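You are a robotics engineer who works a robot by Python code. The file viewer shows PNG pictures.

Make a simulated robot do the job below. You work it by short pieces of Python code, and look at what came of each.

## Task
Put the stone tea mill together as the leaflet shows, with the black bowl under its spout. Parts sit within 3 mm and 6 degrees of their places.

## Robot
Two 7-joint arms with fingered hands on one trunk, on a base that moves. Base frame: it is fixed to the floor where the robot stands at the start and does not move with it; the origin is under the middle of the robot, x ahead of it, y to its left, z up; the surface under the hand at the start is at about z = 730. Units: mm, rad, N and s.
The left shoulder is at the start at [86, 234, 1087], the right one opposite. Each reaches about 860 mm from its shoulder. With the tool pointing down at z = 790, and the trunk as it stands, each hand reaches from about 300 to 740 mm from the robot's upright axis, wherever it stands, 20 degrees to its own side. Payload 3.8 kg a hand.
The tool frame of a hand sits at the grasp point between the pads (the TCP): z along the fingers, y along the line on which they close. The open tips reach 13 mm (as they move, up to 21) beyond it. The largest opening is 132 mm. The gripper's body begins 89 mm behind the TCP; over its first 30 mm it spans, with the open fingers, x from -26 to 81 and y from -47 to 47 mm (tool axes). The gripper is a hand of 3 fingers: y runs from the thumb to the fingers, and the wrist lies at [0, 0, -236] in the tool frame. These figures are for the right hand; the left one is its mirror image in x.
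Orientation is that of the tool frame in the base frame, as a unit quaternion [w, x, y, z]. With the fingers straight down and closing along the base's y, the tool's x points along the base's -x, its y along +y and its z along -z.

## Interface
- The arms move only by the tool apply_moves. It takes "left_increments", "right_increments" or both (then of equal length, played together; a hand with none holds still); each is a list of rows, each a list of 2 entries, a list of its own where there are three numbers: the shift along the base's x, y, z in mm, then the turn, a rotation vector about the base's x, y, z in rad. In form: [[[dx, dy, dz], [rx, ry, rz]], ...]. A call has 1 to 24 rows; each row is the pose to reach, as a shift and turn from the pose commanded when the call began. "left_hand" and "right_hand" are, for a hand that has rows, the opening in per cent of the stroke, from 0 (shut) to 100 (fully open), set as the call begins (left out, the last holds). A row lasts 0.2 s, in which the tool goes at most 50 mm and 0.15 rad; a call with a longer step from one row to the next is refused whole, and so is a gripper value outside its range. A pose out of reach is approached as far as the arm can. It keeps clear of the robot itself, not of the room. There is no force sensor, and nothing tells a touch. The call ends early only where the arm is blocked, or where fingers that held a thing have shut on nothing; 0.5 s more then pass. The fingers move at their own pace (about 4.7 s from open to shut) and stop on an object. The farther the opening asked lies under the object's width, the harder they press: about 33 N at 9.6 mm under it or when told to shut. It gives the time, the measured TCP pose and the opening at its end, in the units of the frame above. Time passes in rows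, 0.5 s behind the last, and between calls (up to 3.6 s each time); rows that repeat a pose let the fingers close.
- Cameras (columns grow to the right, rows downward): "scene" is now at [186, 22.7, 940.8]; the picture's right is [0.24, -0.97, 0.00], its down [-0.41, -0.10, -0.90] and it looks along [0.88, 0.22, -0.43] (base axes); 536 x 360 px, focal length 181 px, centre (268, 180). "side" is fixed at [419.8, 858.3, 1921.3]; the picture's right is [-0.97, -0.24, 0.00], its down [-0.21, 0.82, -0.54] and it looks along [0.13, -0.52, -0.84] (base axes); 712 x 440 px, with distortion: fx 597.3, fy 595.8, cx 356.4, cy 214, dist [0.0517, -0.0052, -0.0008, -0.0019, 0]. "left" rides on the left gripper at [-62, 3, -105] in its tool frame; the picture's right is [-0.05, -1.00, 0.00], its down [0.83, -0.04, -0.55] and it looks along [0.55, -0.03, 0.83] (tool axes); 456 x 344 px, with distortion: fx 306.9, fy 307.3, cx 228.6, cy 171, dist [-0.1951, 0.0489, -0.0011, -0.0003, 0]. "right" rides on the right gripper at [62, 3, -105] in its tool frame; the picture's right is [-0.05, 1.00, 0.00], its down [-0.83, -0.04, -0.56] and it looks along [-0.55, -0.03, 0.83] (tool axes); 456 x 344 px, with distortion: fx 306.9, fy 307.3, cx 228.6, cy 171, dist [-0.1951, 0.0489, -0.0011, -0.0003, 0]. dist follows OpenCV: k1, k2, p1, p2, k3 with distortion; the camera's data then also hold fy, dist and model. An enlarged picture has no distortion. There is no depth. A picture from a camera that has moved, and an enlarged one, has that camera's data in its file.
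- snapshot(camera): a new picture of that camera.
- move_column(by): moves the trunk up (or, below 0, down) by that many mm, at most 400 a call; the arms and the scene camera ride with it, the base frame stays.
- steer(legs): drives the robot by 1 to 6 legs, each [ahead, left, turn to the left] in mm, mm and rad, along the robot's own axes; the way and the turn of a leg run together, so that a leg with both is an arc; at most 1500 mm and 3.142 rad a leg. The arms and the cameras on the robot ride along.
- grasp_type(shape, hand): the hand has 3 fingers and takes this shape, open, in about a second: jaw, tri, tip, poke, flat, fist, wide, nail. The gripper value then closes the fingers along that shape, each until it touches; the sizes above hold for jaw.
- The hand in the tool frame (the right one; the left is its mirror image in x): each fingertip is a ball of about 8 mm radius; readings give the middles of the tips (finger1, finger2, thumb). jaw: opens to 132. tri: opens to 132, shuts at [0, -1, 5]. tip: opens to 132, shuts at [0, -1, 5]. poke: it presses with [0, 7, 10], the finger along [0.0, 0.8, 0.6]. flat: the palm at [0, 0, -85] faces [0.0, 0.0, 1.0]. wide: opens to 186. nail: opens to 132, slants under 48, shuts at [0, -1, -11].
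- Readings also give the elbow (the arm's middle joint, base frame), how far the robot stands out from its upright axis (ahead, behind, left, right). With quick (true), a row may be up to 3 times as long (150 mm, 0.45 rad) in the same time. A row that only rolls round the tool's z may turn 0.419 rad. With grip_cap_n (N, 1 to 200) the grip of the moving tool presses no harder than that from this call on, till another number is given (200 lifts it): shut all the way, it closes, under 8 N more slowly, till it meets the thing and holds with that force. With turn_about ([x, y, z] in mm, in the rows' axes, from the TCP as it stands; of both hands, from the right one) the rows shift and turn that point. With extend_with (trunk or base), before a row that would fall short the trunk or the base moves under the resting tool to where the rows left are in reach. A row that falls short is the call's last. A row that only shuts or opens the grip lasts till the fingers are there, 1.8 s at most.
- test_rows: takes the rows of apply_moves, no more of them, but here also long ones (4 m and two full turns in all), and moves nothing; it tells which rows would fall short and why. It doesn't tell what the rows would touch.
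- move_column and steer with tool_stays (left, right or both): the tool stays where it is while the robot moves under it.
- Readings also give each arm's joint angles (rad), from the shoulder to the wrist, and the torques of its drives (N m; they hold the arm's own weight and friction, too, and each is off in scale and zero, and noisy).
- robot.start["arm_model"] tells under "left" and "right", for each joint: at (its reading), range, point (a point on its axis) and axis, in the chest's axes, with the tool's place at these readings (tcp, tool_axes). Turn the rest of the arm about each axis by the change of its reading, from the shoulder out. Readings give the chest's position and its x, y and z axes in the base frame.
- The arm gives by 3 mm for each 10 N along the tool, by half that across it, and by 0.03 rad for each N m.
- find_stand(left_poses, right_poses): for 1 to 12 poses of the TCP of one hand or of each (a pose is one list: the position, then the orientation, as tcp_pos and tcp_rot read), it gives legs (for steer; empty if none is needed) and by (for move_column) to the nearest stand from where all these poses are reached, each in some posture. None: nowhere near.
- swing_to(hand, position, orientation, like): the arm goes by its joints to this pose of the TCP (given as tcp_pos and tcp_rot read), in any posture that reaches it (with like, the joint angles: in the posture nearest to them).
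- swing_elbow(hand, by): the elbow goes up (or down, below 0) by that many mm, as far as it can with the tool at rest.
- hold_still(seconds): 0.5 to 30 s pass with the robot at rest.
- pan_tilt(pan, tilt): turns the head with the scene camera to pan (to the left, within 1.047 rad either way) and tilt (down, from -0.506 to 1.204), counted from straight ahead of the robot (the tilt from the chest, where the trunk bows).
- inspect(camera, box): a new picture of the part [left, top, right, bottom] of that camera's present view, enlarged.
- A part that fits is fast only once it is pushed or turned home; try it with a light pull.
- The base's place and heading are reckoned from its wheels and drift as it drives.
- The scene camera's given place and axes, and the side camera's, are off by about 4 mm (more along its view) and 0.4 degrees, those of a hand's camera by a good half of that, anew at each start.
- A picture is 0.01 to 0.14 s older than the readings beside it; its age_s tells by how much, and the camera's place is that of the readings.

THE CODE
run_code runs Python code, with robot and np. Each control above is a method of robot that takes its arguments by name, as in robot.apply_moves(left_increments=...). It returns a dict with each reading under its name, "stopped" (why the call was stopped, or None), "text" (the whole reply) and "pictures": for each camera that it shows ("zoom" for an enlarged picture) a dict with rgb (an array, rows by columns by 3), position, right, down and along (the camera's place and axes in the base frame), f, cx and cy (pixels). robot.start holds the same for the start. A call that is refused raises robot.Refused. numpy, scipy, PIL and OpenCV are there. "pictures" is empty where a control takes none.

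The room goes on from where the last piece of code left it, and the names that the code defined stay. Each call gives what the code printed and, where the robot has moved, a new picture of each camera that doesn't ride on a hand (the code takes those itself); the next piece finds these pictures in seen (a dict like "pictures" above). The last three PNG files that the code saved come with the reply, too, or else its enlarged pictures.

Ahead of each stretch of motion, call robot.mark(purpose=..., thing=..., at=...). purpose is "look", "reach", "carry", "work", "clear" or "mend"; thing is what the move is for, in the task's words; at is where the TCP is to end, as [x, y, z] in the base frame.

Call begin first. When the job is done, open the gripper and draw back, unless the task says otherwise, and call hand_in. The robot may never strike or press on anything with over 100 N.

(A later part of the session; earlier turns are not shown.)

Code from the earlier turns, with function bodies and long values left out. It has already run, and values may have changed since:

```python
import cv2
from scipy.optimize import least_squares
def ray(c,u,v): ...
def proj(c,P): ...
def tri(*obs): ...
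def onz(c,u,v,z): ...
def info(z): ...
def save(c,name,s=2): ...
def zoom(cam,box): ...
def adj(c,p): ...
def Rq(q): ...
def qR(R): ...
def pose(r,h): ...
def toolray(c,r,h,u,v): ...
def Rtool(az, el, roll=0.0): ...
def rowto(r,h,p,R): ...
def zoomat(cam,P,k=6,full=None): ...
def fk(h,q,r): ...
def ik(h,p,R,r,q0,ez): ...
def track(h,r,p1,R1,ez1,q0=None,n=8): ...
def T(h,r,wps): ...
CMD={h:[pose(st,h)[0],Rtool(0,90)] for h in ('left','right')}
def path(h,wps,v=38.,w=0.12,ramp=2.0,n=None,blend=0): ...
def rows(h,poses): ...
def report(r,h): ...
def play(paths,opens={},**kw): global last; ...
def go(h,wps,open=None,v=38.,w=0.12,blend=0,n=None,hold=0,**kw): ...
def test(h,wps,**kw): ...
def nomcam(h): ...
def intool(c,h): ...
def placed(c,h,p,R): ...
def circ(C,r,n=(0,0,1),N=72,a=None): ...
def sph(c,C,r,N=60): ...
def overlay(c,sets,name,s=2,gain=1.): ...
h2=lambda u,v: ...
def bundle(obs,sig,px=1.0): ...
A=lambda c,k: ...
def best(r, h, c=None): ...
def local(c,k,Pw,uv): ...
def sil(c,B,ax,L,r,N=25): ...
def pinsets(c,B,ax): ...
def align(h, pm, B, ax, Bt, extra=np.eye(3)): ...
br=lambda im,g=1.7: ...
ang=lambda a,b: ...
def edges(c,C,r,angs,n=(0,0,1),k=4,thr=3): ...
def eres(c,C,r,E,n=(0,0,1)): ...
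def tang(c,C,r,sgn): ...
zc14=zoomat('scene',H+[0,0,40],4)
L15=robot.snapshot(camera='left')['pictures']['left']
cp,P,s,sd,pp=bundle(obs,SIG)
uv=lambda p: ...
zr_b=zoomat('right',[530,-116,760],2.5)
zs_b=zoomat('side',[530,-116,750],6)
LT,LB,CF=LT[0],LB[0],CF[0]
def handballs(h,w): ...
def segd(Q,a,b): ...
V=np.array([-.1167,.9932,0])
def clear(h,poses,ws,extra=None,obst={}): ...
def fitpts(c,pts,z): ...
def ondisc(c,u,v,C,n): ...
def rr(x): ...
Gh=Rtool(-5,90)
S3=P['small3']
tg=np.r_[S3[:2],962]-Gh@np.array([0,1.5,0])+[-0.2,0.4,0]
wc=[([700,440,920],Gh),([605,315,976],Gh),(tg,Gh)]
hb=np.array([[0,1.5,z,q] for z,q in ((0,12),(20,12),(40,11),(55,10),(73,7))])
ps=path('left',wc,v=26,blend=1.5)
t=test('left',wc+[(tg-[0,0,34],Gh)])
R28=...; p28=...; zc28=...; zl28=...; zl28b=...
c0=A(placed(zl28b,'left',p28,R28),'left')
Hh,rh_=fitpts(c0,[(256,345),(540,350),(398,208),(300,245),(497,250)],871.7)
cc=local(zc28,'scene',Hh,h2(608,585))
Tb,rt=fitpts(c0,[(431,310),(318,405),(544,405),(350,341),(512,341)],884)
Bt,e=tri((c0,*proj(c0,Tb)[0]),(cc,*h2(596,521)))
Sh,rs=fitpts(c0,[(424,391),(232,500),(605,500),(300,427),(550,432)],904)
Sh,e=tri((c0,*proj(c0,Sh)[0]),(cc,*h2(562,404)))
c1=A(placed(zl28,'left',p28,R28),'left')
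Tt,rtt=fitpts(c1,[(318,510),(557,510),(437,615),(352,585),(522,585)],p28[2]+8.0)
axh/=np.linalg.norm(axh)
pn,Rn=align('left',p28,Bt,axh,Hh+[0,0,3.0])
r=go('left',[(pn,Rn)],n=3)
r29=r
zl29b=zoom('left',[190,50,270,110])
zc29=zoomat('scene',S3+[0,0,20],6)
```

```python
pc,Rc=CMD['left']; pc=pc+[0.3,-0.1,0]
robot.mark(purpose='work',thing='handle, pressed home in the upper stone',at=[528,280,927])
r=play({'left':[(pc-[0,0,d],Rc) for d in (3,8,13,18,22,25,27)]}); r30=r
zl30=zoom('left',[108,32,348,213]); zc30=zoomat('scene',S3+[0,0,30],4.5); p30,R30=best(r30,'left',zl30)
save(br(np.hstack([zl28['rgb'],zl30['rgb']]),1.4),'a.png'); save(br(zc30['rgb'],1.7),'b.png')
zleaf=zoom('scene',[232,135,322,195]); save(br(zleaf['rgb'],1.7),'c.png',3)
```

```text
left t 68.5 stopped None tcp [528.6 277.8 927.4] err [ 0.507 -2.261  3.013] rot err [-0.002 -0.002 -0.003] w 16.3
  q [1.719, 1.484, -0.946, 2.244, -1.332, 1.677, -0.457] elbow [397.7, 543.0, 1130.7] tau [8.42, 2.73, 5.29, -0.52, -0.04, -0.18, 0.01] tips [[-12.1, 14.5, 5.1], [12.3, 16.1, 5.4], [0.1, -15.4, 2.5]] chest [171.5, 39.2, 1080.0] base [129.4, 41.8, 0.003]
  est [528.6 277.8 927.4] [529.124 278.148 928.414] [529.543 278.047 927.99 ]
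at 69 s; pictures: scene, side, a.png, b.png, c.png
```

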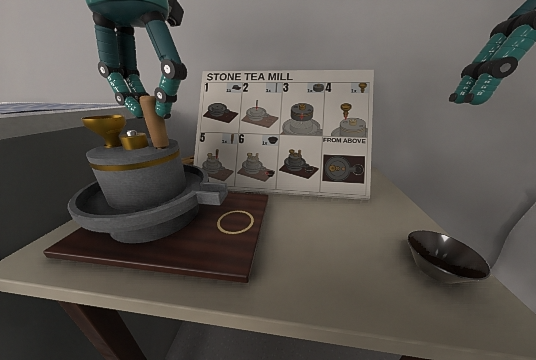

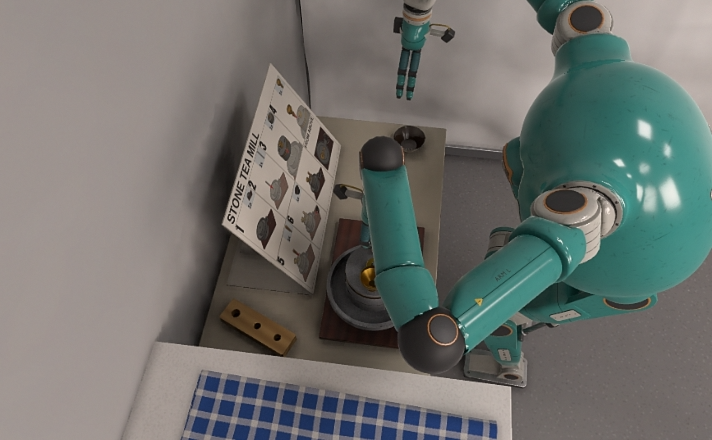

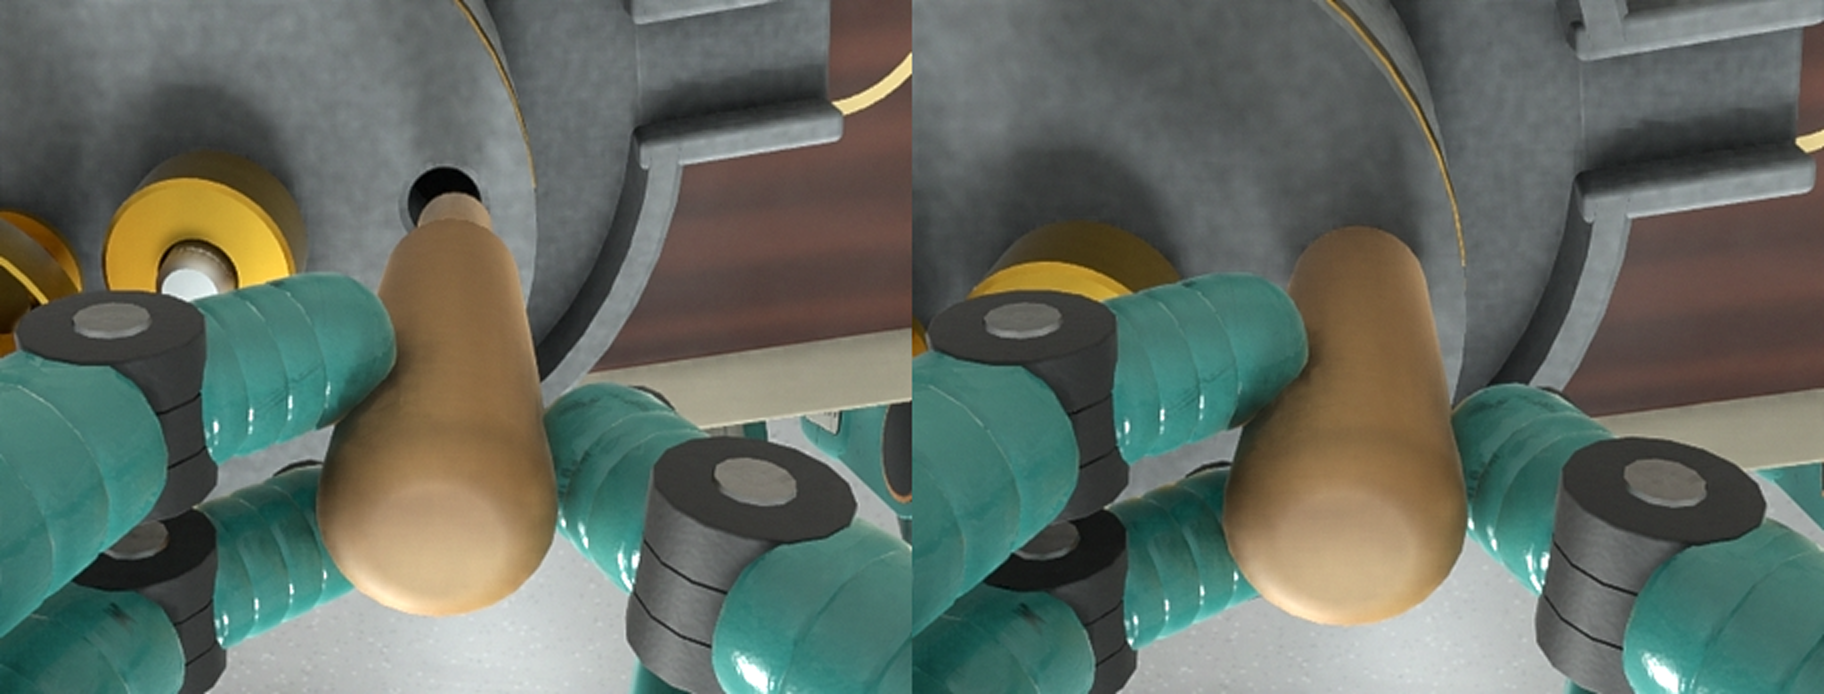

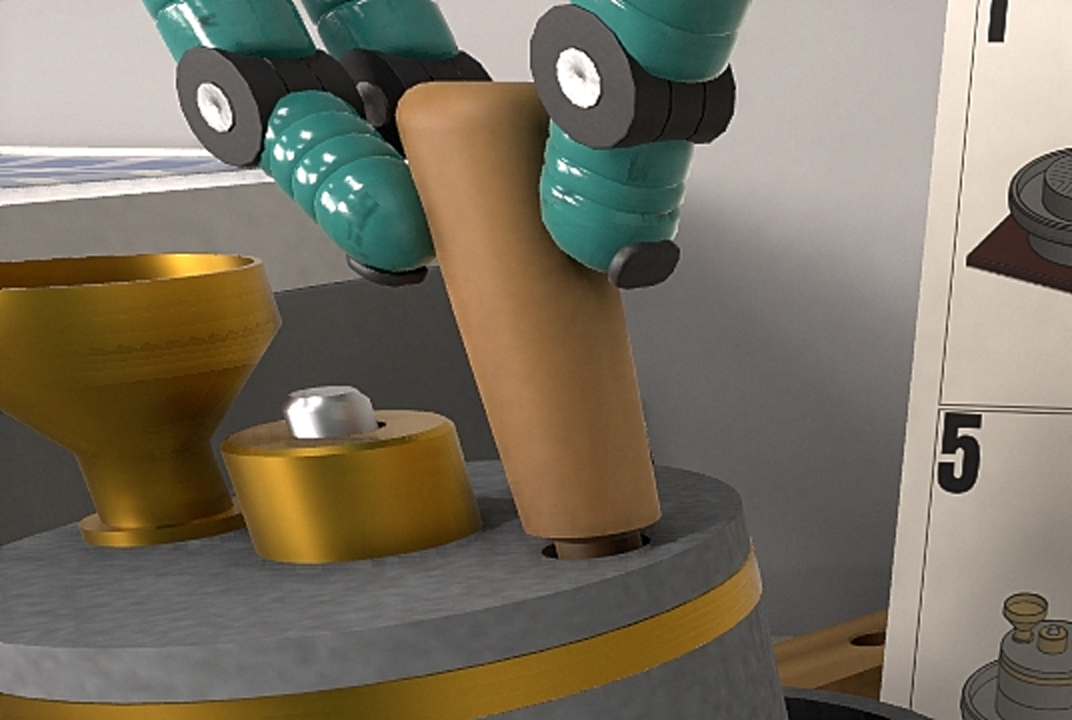

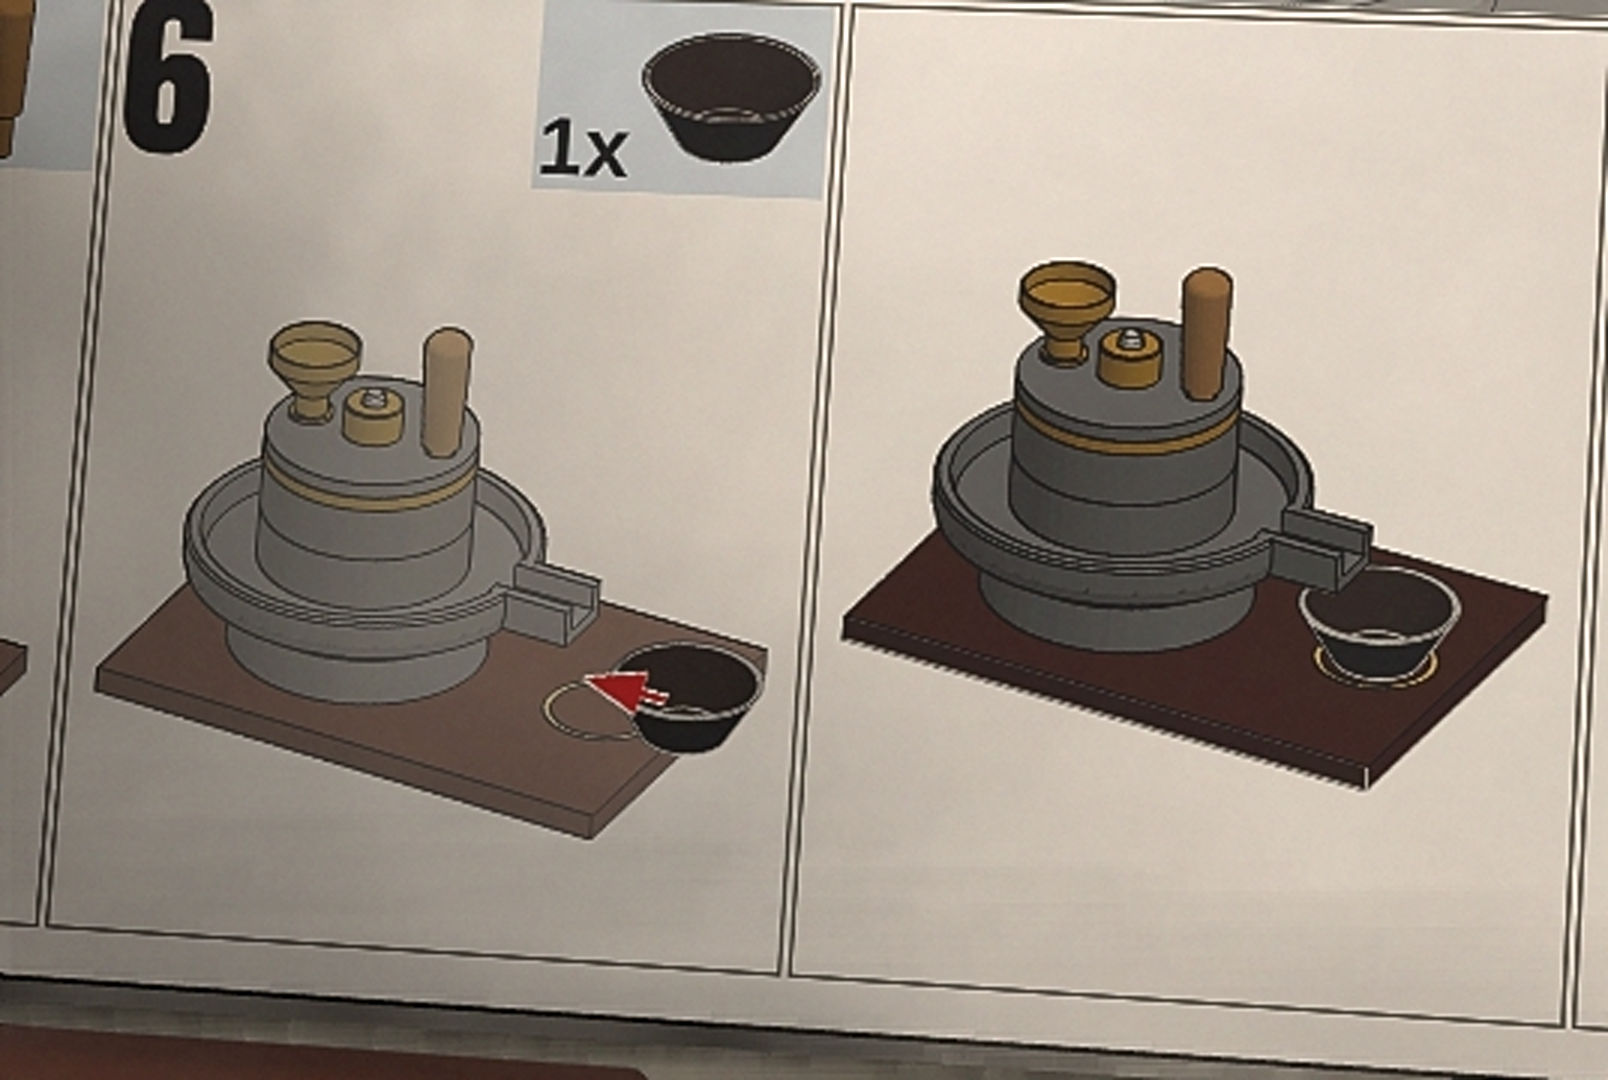

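```python
o,d=ray(A(zleaf,'scene'),1203/3,370/3); nl=np.cross(V,LT-LB); nl/=np.linalg.norm(nl); Q=o+d*((LB-o)@nl)/(d@nl); print(Q)
z1=zoomat('right',Q,6); 
def rect(c,Q,w=22,s=22):
    up=(LT-LB)-V*((LT-LB)@V); up/=np.linalg.norm(up); g=np.arange(-w,w,1/s); X,Y=np.meshgrid(g,g)
    pts=Q-X.reshape(-1,1)*V-Y.reshape(-1,1)*up; m=proj(c,pts).reshape(len(g),len(g),2).astype(np.float32)
    return cv2.remap(np.ascontiguousarray(c['rgb']),m[...,0],m[...,1],cv2.INTER_CUBIC)
save(br(rect(A(z1,'right'),Q),1.8),'a.png',1)
o,d=ray(A(zleaf,'scene'),440/3,430/3); Q2=o+d*((LB-o)@nl)/(d@nl); z2=zoomat('right',Q2,6); save(br(rect(A(z2,'right'),Q2),1.6),'b.png',1); save(br(rect(A(zleaf,'scene'),Q2),1.8),'c.png',1)
```

```text
[727.007  91.588 813.529]
at 69 s; pictures: a.png, b.png, c.png
```

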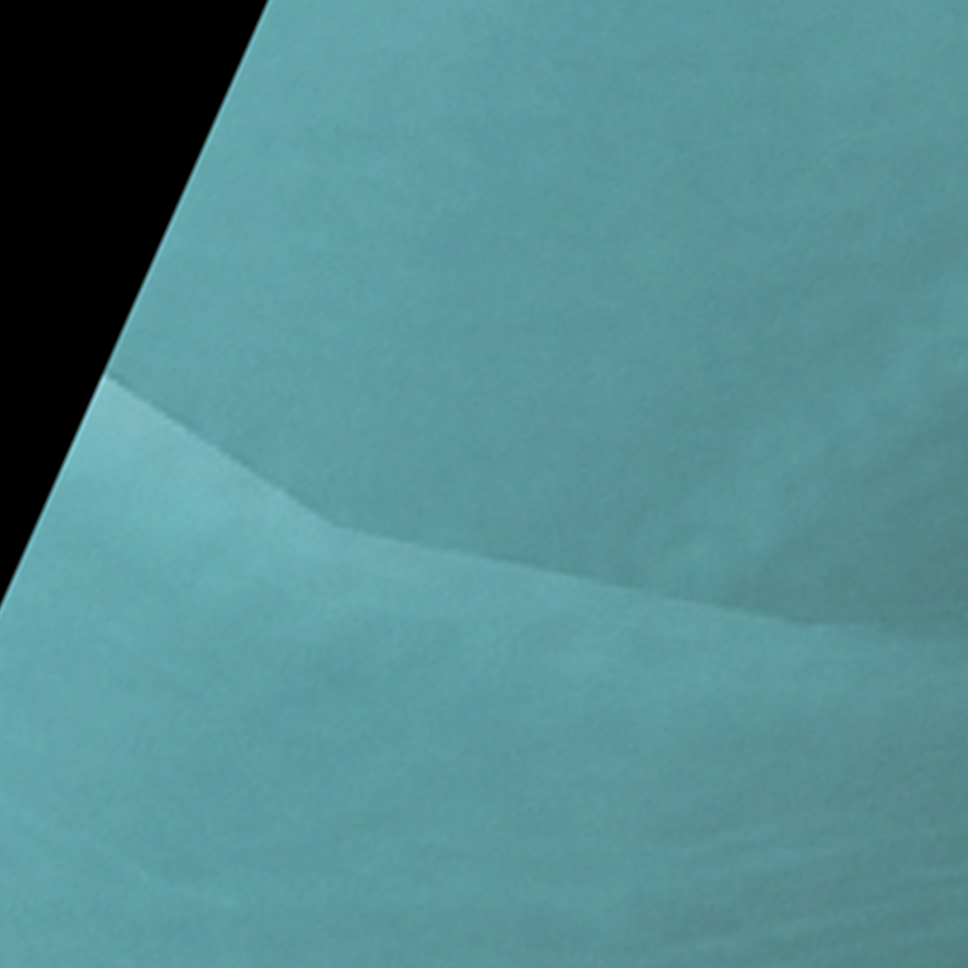

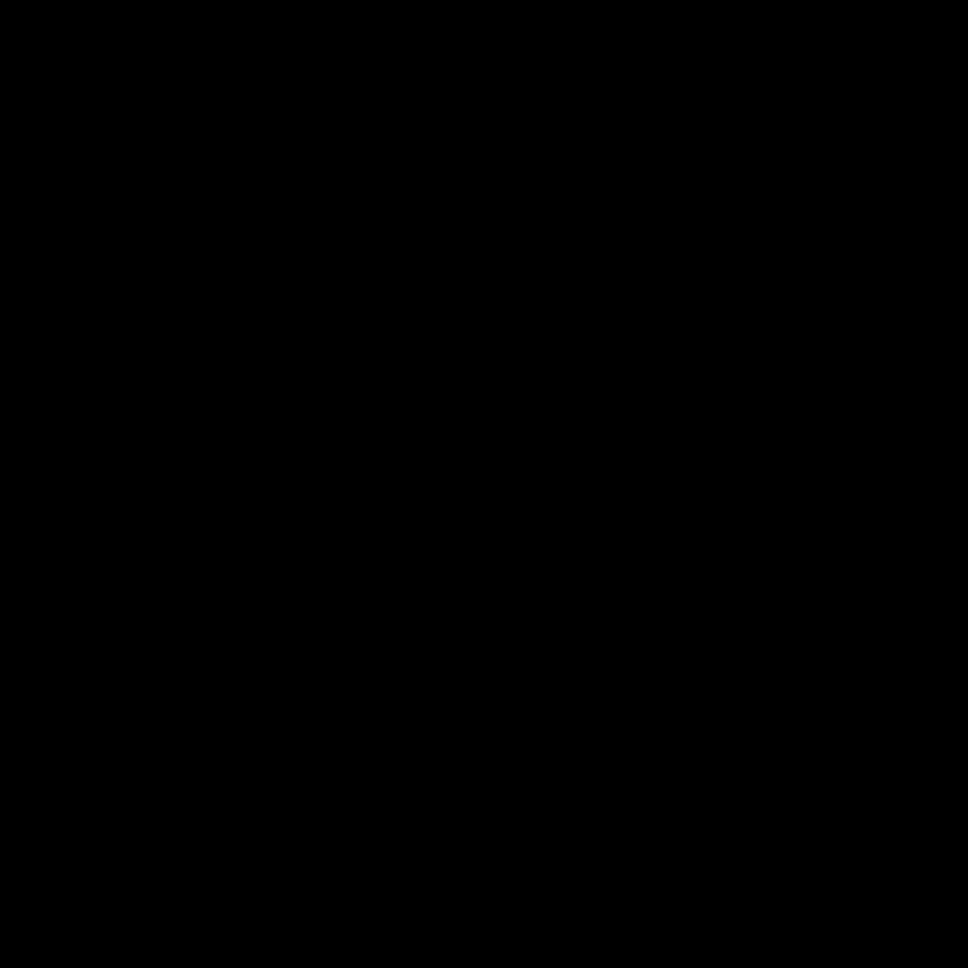

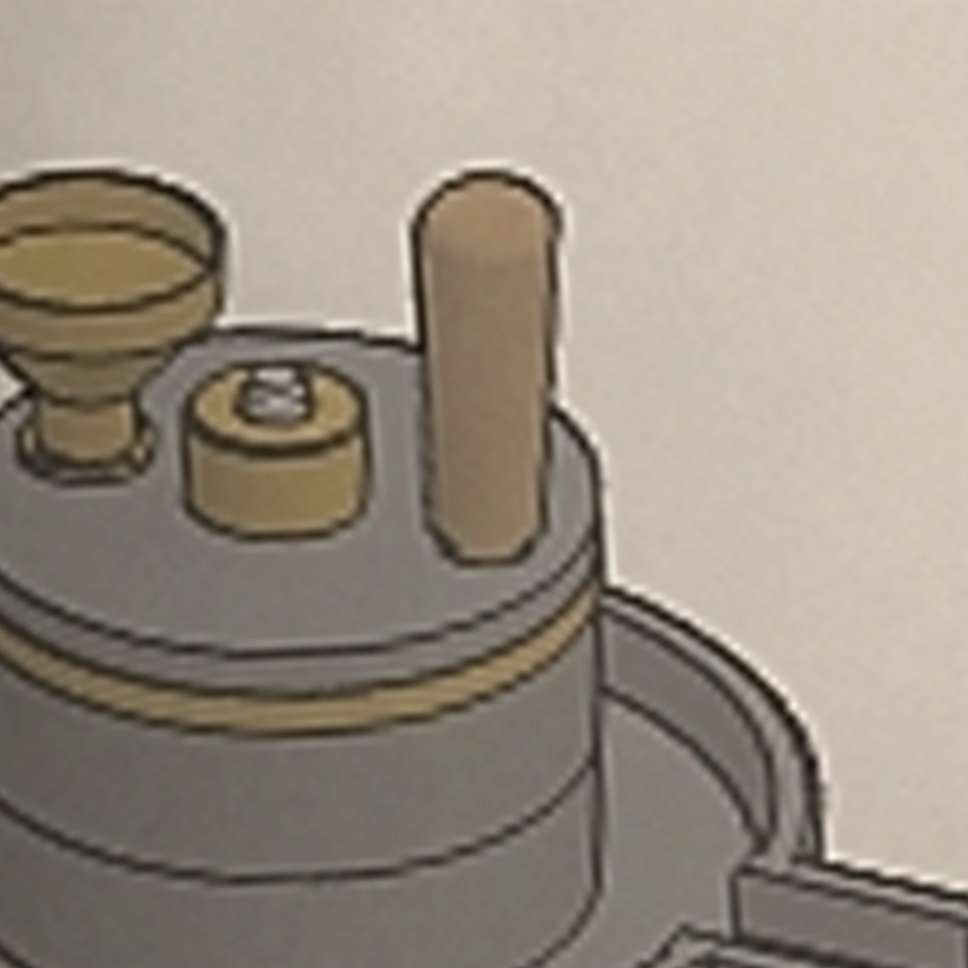

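```python
zr_b2=zoomat('right',[530,-116,750],3); zc_b2=zoomat('scene',[530,-116,748],4.5); zc_sp2=zoomat('scene',[539,179,775],4.5)
save(br(np.hstack([zr_b2['rgb'],zr_b['rgb']]),1.5),'a.png');save(br(zc_b2['rgb']),'b.png');save(br(zc_sp2['rgb']),'c.png')
```

```text
at 69 s; pictures: a.png, b.png, c.png
```

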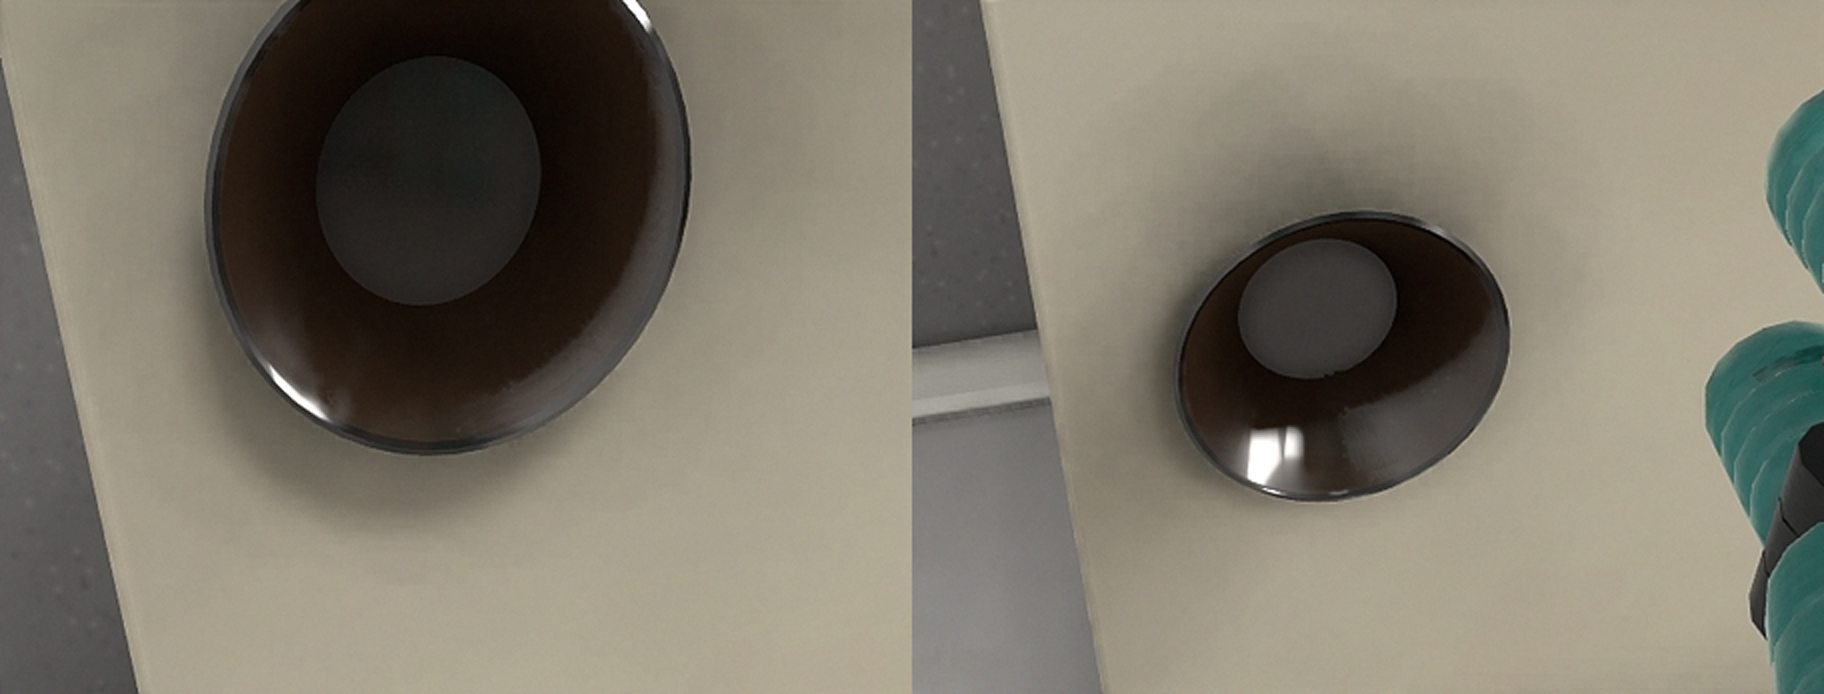

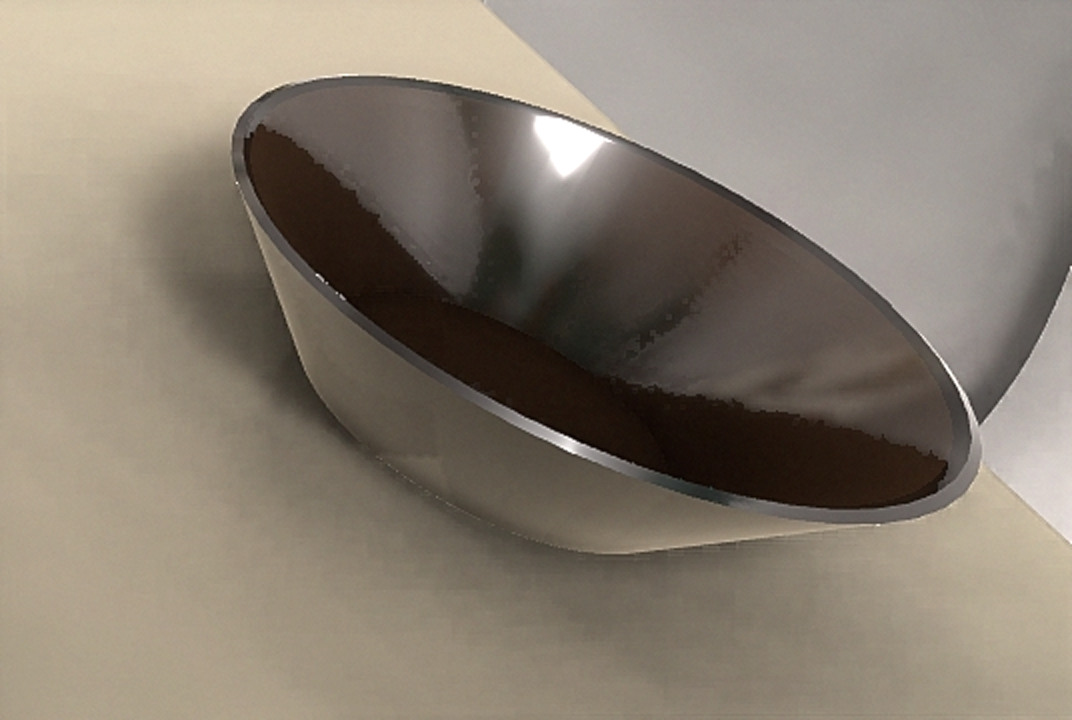

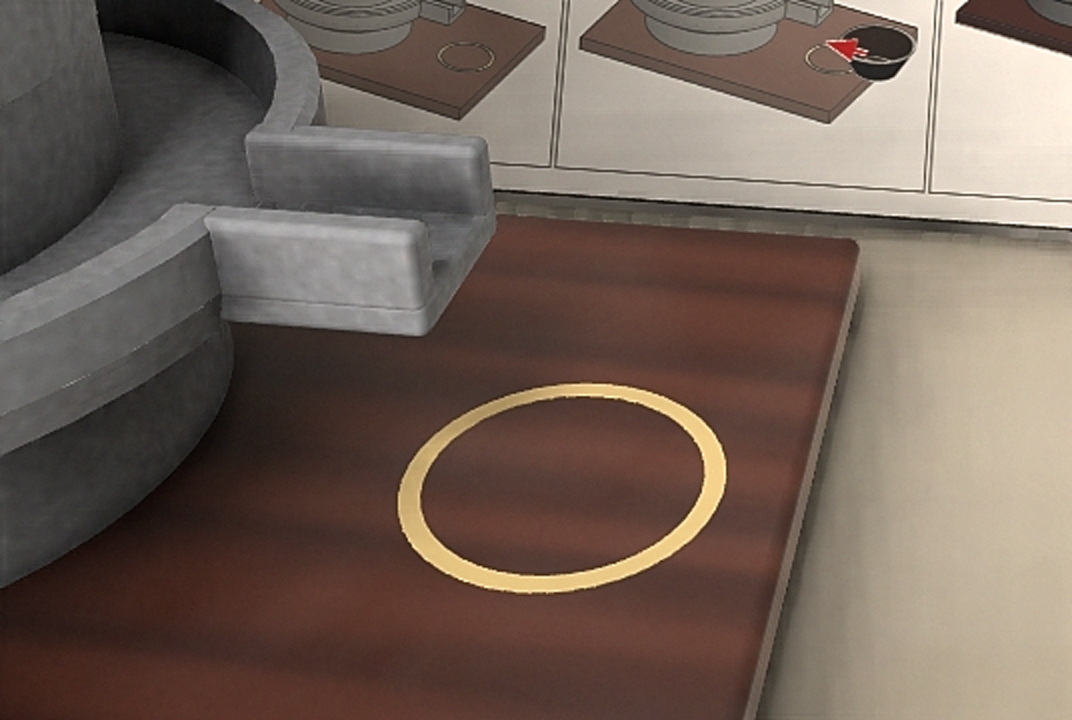

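```python
def multifit(views,C0,r0):
    def rr(x): return np.array([ondisc(c,*h2(u,v),x[:3],np.array([0,0,1.]))-x[3] for c,pts in views for u,v in pts])
    f=least_squares(rr,np.r_[C0,r0]); return f.x[:3],f.x[3],np.round(f.fun,1)
vb=[(A(zr_b2,'right'),[(205,200),(691,165),(430,456),(262,385),(620,370)]),(A(zr_b,'right'),[(263,375),(599,335),(455,210),(405,502)]),(A(zc_b2,'scene'),[(231,152),(370,75),(981,450),(860,523),(700,172),(500,416)])]
Bw,rb,e=multifit(vb,[530,-116,761],39); print('bowl',Bw,rb,e)
for c,pts in vb: print(fitpts(c,pts,Bw[2]))
print('floor',multifit([(A(zr_b2,'right'),[(316,188),(541,173),(436,56),(422,305)]),(A(zr_b,'right'),[(326,316),(485,300),(413,239),(398,378)])],[530,-116,735],20))
vr=[(A(zc_sp2,'scene'),[(397,503),(727,470),(590,382),(535,593)])]
print('ring scene',fitpts(*vr[0],747.3),fitpts(vr[0][0],[(420,500),(705,470),(586,396),(540,575)],747.3))
print('spout under',tri((A(zc_sp2,'scene'),*h2(424,335)),(A(zc14,'scene'),*h2(991,668))))
o,d=ray(A(zc_sp2,'scene'),*h2(424,335)); sp=np.array([521.5,191.2]); print(o+d*((sp-o[:2])@d[:2])/(d[:2]@d[:2]))
print('spout top',tri((A(zc_sp2,'scene'),*h2(418,229)),(A(L15,'left'),*h2(761,202))))
overlay(A(zc_b2,'scene'),[circ(Bw,rb),circ([Bw[0],Bw[1],731],22)],'a.png',gain=1.7); overlay(A(zs_b,'side'),[circ(Bw,rb),circ([Bw[0],Bw[1],731],22)],'b.png',1,gain=1.7)
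Gb=Rtool(96.7,90)
print(test('right',[([531,-116,800],Gb),([531,-116,758],Gb),([545,100,795],Gb),([539,179,776],Gb),([545,130,860],Gb)]))
print(test('left',[([528,279,985],Gh),([470,400,1000],Gh)]))
```

```text
bowl [ 532.808 -116.441  763.496] 39.71366088205895 [ 0.6 -0.6 -0.5  1.1  0.1  0.1  0.   2.1 -1.5  0.5  0.7 -1.6 -1.1  0.4 -0.4]
(array([ 532.765, -117.031,  763.496]), np.float64(39.85313094798493))
(array([ 531.007, -116.635,  763.496]), np.float64(39.827650111359155))
(array([ 533.734, -115.867,  763.496]), np.float64(39.52866716990684))
floor (array([ 532.452, -116.652,  732.976]), np.float64(20.181143463934873), array([ 0.1, -0.2, -0. ,  0. , -0.1,  0.2, -0. , -0.1]))
ring scene (array([540.962, 176.638, 747.3  ]), np.float64(31.07188314733627)) (array([540.746, 176.562, 747.3  ]), np.float64(26.61598005211129))
spout under (array([523.382, 192.539, 788.277]), [0.75, 0.75])
[521.779 190.749 789.341]
spout top (array([521.443, 191.019, 809.364]), [1.73, 1.73])
every row is in reach
every row is in reach
at 69 s; pictures: scene, side, a.png, b.png
```

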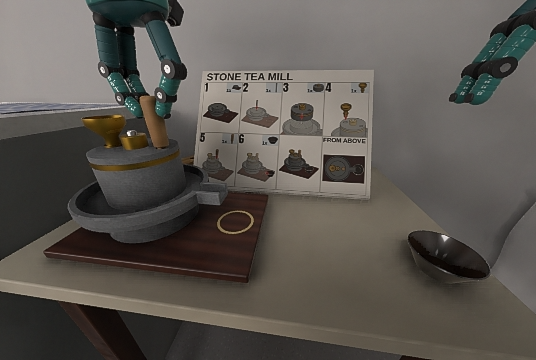

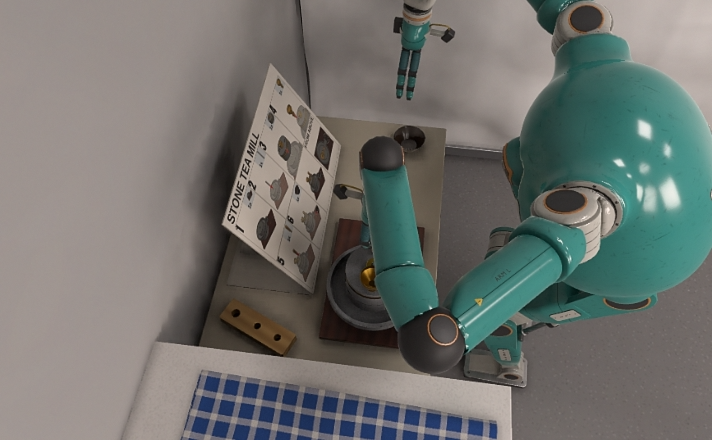

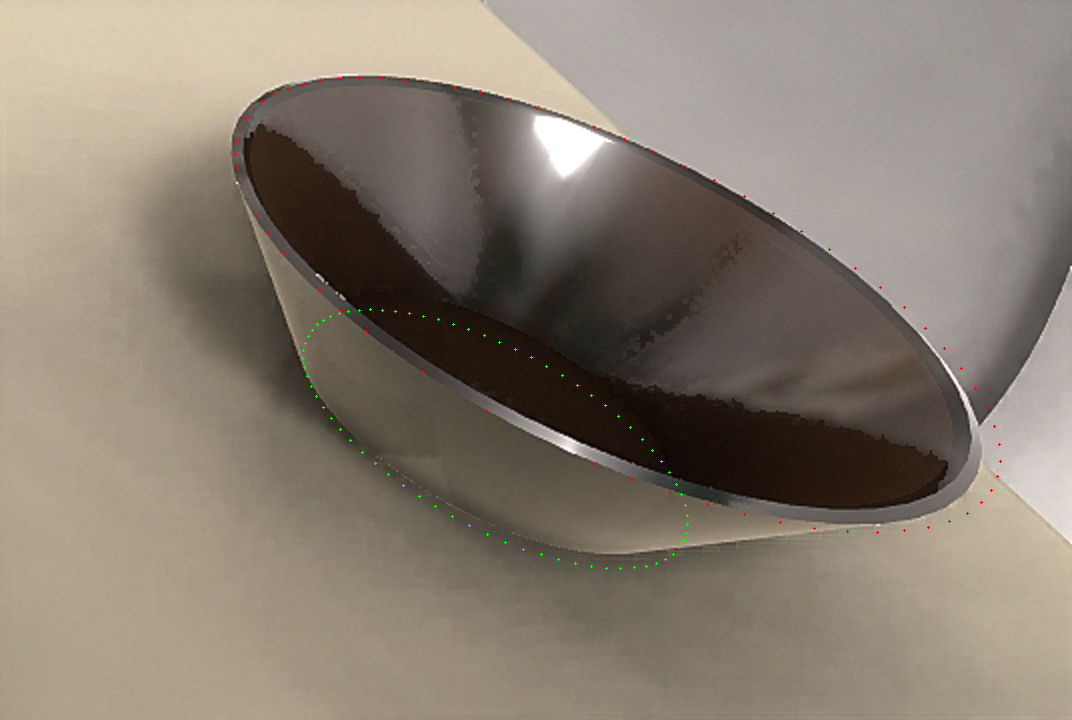

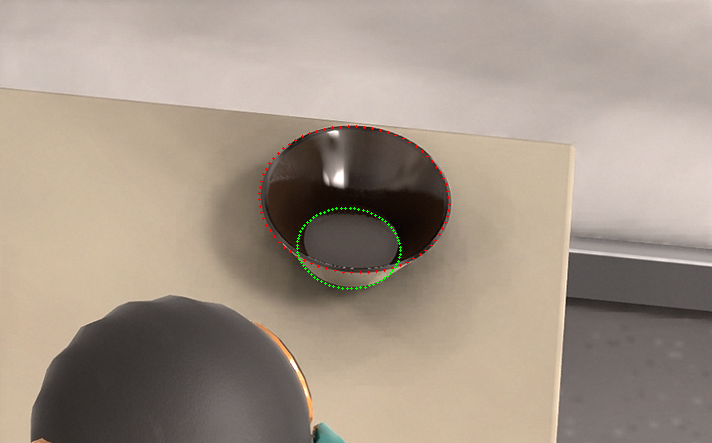

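```python
pc,Rc=CMD['left']
robot.mark(purpose='clear',thing='handle',at=[528,280,975])
r=play({'left':[(pc+[0,0.3,d],Rc) for d in (3,3.5,3.5,6,17,34,50)]},{'left':40})
robot.mark(purpose='reach',thing='black bowl',at=[533,-117,758])
pr=path('right',[([532.7,-116.8,800],Gb)],v=25,w=0.135); pl=path('left',[([505,420,1020],Rtool(-5,80))],n=len(pr))
r=play({'left':pl,'right':pr},{'right':96}); r31=r
R31c=robot.snapshot(camera='right')['pictures']['right']; p31,R31=best(r31,'right',R31c)
overlay(A(placed(R31c,'right',p31,R31),'right'),[circ(Bw,rb),circ([Bw[0],Bw[1],733],20.2)],'a.png',gain=1.4)
zc31=zoomat('scene',[523,320,890],3); save(br(zc31['rgb']),'b.png')
```

```text
left t 70.3 stopped None tcp [530.9 279.9 975.2] err [ 2.807 -0.461  0.813] rot err [-0.002 -0.002 -0.003] w 40.1
  q [1.806, 1.487, -0.887, 2.192, -1.225, 1.778, -0.463] elbow [398.2, 535.2, 1144.2] tau [10.66, 2.75, 7.58, -1.38, 0.03, -0.02, -0.07] tips [[-11.7, 27.7, 4.8], [11.8, 28.4, 4.4], [-0.8, -29.3, 3.9]] chest [171.9, 39.3, 1079.9] base [129.4, 41.7, 0.003]
left t 73.8 stopped None tcp [ 506.3  418.7 1020.2] err [ 1.3 -1.3  0.2] rot err [-0.002  0.004 -0.003] w 40.1
  q [1.703, 2.108, -0.871, 2.199, -1.127, 1.545, -1.03] elbow [216.7, 579.9, 1199.3] tau [4.27, 3.52, 7.08, -2.12, -0.07, -0.24, -0.09] tips [[-11.7, 27.7, 4.8], [11.8, 28.4, 4.4], [-0.8, -29.3, 3.9]] chest [172.6, 41.0, 1080.2] base [129.4, 41.7, 0.003]
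right t 73.8 stopped None tcp [ 533.9 -117.   798.6] err [ 1.2 -0.2 -1.4] rot err [-0.     0.006 -0.004] w 91.1
  q [1.628, 1.161, -1.211, 2.218, 1.452, -1.503, -1.824] elbow [464.5, -405.5, 1059.3] tau [11.34, 5.67, 6.33, 0.33, -0.04, 0.0, 0.06] tips [[12.1, 55.9, 4.8], [-12.5, 55.6, 4.6], [0.4, -57.0, 4.3]] chest [172.6, 41.0, 1080.2] base [129.4, 41.7, 0.003]
  est [ 533.9 -117.   798.6] [ 534.079 -116.059  799.018] [ 532.651 -115.694  797.157]
at 74 s; pictures: scene, side, a.png, b.png
```

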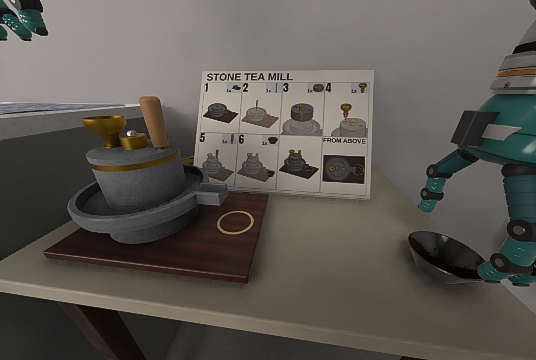

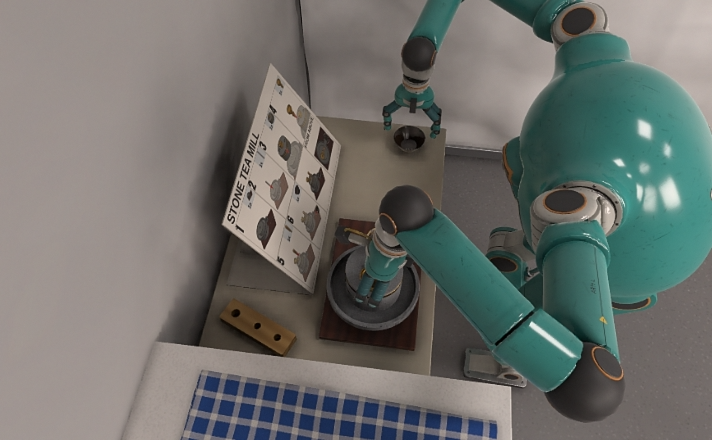

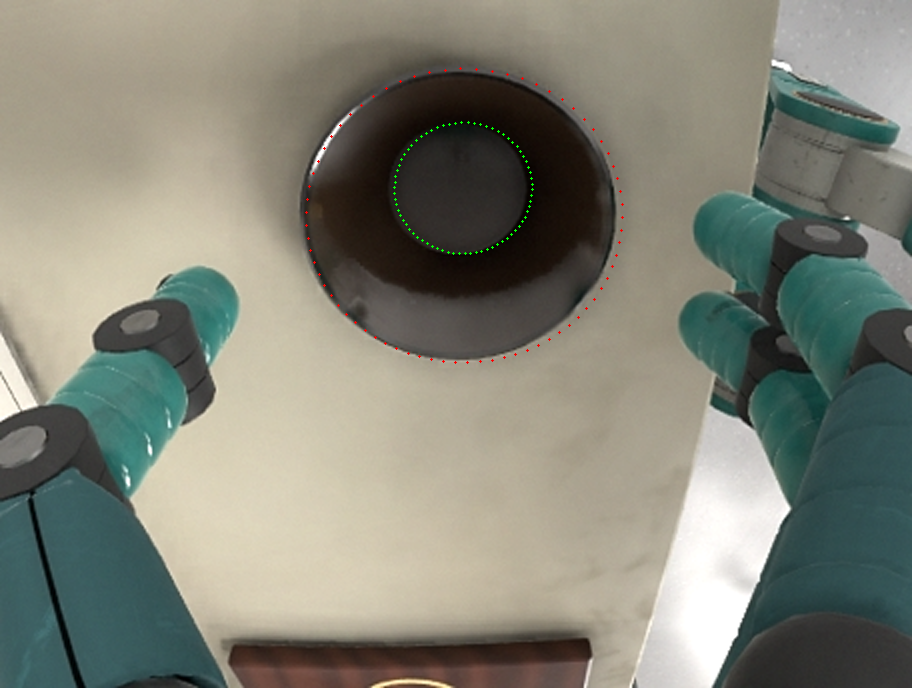

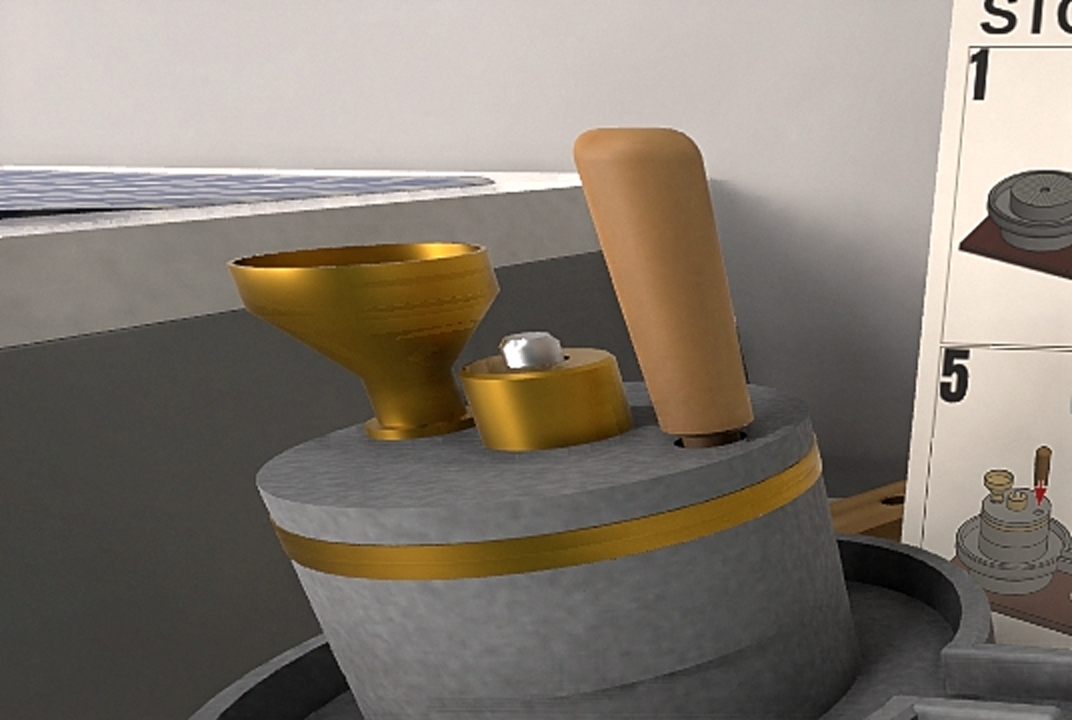

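```python
Bq,rq=fitpts(A(placed(R31c,'right',p31,R31),'right'),[(301,213),(617,213),(459,69),(457,360)],762.8); print(Bq,rq)
d=Bq-[0,0,8.3]-(p31+Gb@np.array([0,0.4,4.6])); print(d)
r=go('right',[(CMD['right'][0]+d-[0,0,0.7],Gb)],v=14,open=90); r32=r
R32c=robot.snapshot(camera='right')['pictures']['right']; p32,R32=best(r32,'right',R32c)
overlay(A(placed(R32c,'right',p32,R32),'right'),[circ(Bq,rq),circ((p32+R32@[0,0.4,0])*[1,1,0]+[0,0,762.8],rq)],'a.png',gain=1.4)
zc32=zoomat('scene',[534,-116,755],3.2); save(br(zc32['rgb']),'b.png')
```

```text
[ 534.116 -116.402  762.8  ] 39.64967051514108
[  0.97   -0.105 -39.159]
right t 75.0 stopped None tcp [ 534.  -117.6  760.4] err [ 0.33  -0.695  0.259] rot err [-0.     0.006 -0.007] w 91.1
  q [1.583, 1.131, -1.281, 2.187, 1.36, -1.442, -1.824] elbow [464.5, -402.1, 1040.0] tau [10.73, 6.12, 6.21, 0.36, -0.19, 0.09, -0.04] tips [[11.9, 53.4, 5.5], [-12.3, 52.9, 5.1], [0.1, -53.4, 4.1]] chest [173.1, 40.8, 1080.2] base [129.4, 41.8, 0.003]
  est [ 534.  -117.6  760.4] [ 534.672 -115.853  760.64 ] [ 533.868 -115.981  759.36 ]
at 75 s; pictures: scene, side, a.png, b.png
```

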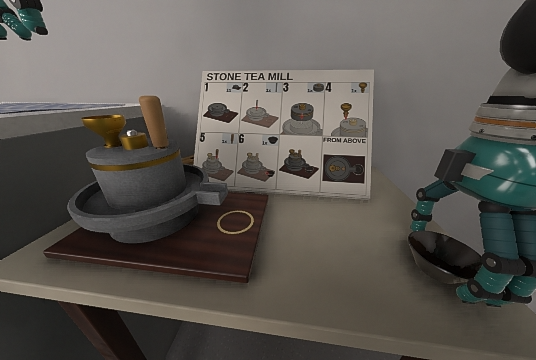

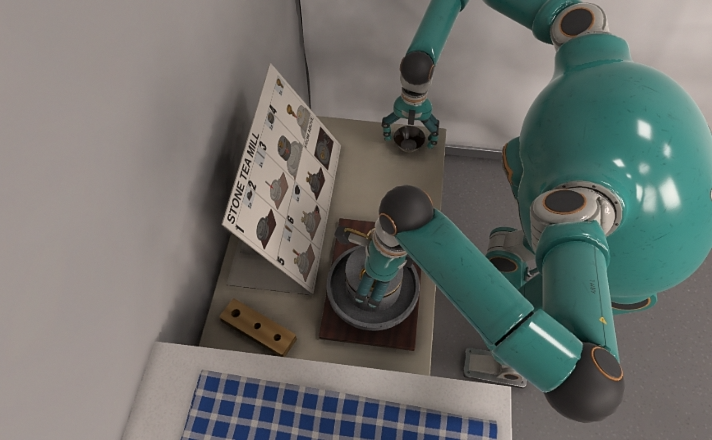

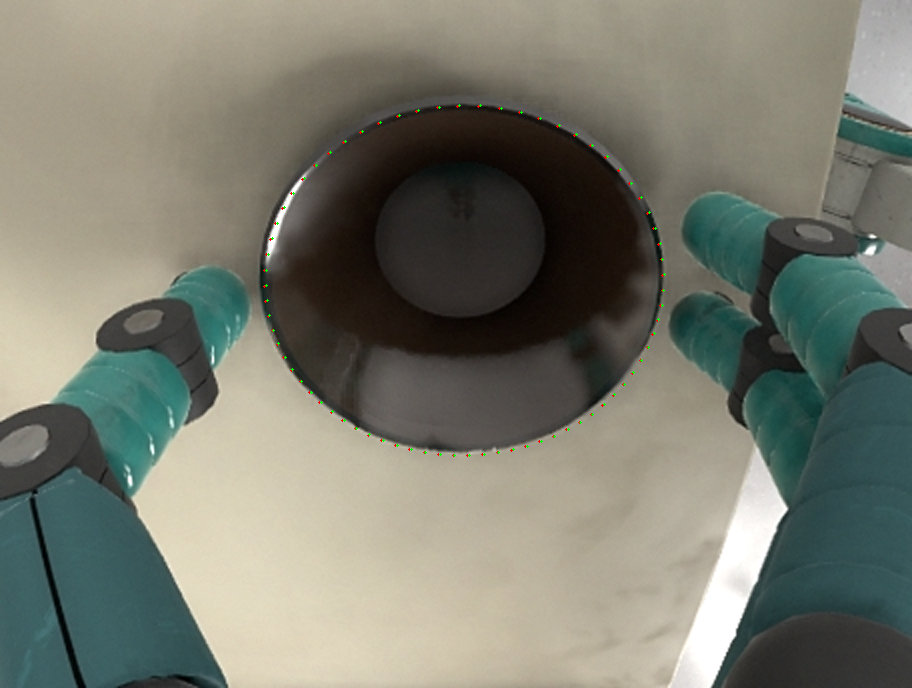

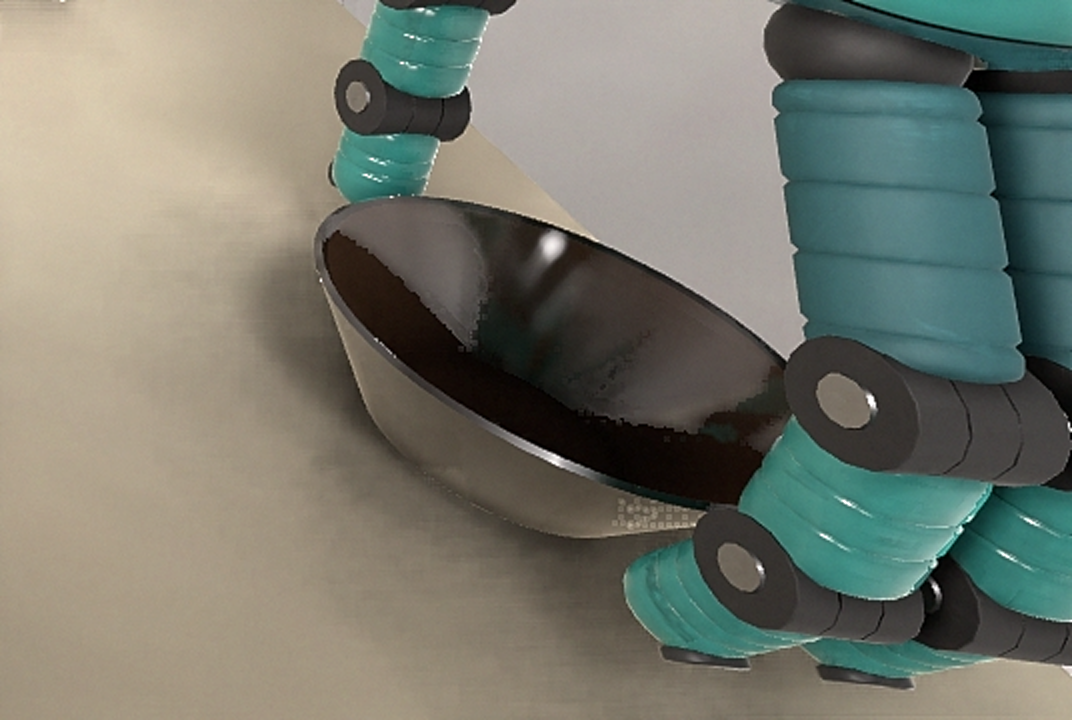

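```python
r=go('right',[(CMD['right'][0]+[0.4,-0.3,-1.5],Gb)],n=1,hold=4,open=0,grip_cap_n=8); r33=r
R33c=robot.snapshot(camera='right')['pictures']['right']; p33,R33=best(r33,'right',R33c)
if 58<r['right_gripper_width']<80:
    robot.mark(purpose='carry',thing='black bowl under the spout',at=[540,178,775])
    r=go('right',[(CMD['right'][0]+[0,8,22],Gb)],v=10); r34=r
    R34c=robot.snapshot(camera='right')['pictures']['right']; save(br(np.hstack([R33c['rgb'],R34c['rgb']]),1.4),'a.png'); zc34=zoomat('scene',[534,-108,770],3.2); save(br(zc34['rgb']),'b.png')
else: save(br(R33c['rgb'],1.4),'a.png')
```

```text
right t 76.5 stopped None tcp [ 534.9 -116.8  758.6] err [ 0.83   0.405 -0.041] rot err [-0.002  0.004 -0.007] w 68.7
  q [1.58, 1.129, -1.281, 2.183, 1.356, -1.44, -1.826] elbow [463.8, -402.7, 1042.9] tau [11.43, 5.85, 6.3, 0.2, -0.13, -0.06, 0.0] tips [[11.5, 39.5, 4.6], [-12.2, 40.7, 5.6], [-0.5, -45.9, 4.5]] chest [173.1, 40.8, 1080.2] base [129.4, 41.8, 0.003]
  est [ 534.9 -116.8  758.6] [ 535.68  -115.636  759.286] [ 535.235 -115.313  757.135]
right t 77.8 stopped None tcp [ 535.4 -109.   779.9] err [ 1.33   0.205 -0.741] rot err [-0.003  0.003 -0.007] w 66.2
  q [1.621, 1.124, -1.253, 2.194, 1.408, -1.477, -1.808] elbow [471.4, -398.3, 1046.7] tau [11.85, 5.95, 6.36, -0.11, 0.0, -0.04, -0.07] tips [[11.5, 39.5, 4.6], [-13.0, 39.9, 5.1], [-0.6, -44.9, 3.7]] chest [173.1, 40.9, 1080.2] base [129.4, 41.8, 0.003]
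at 78 s; pictures: scene, side, a.png, b.png
```

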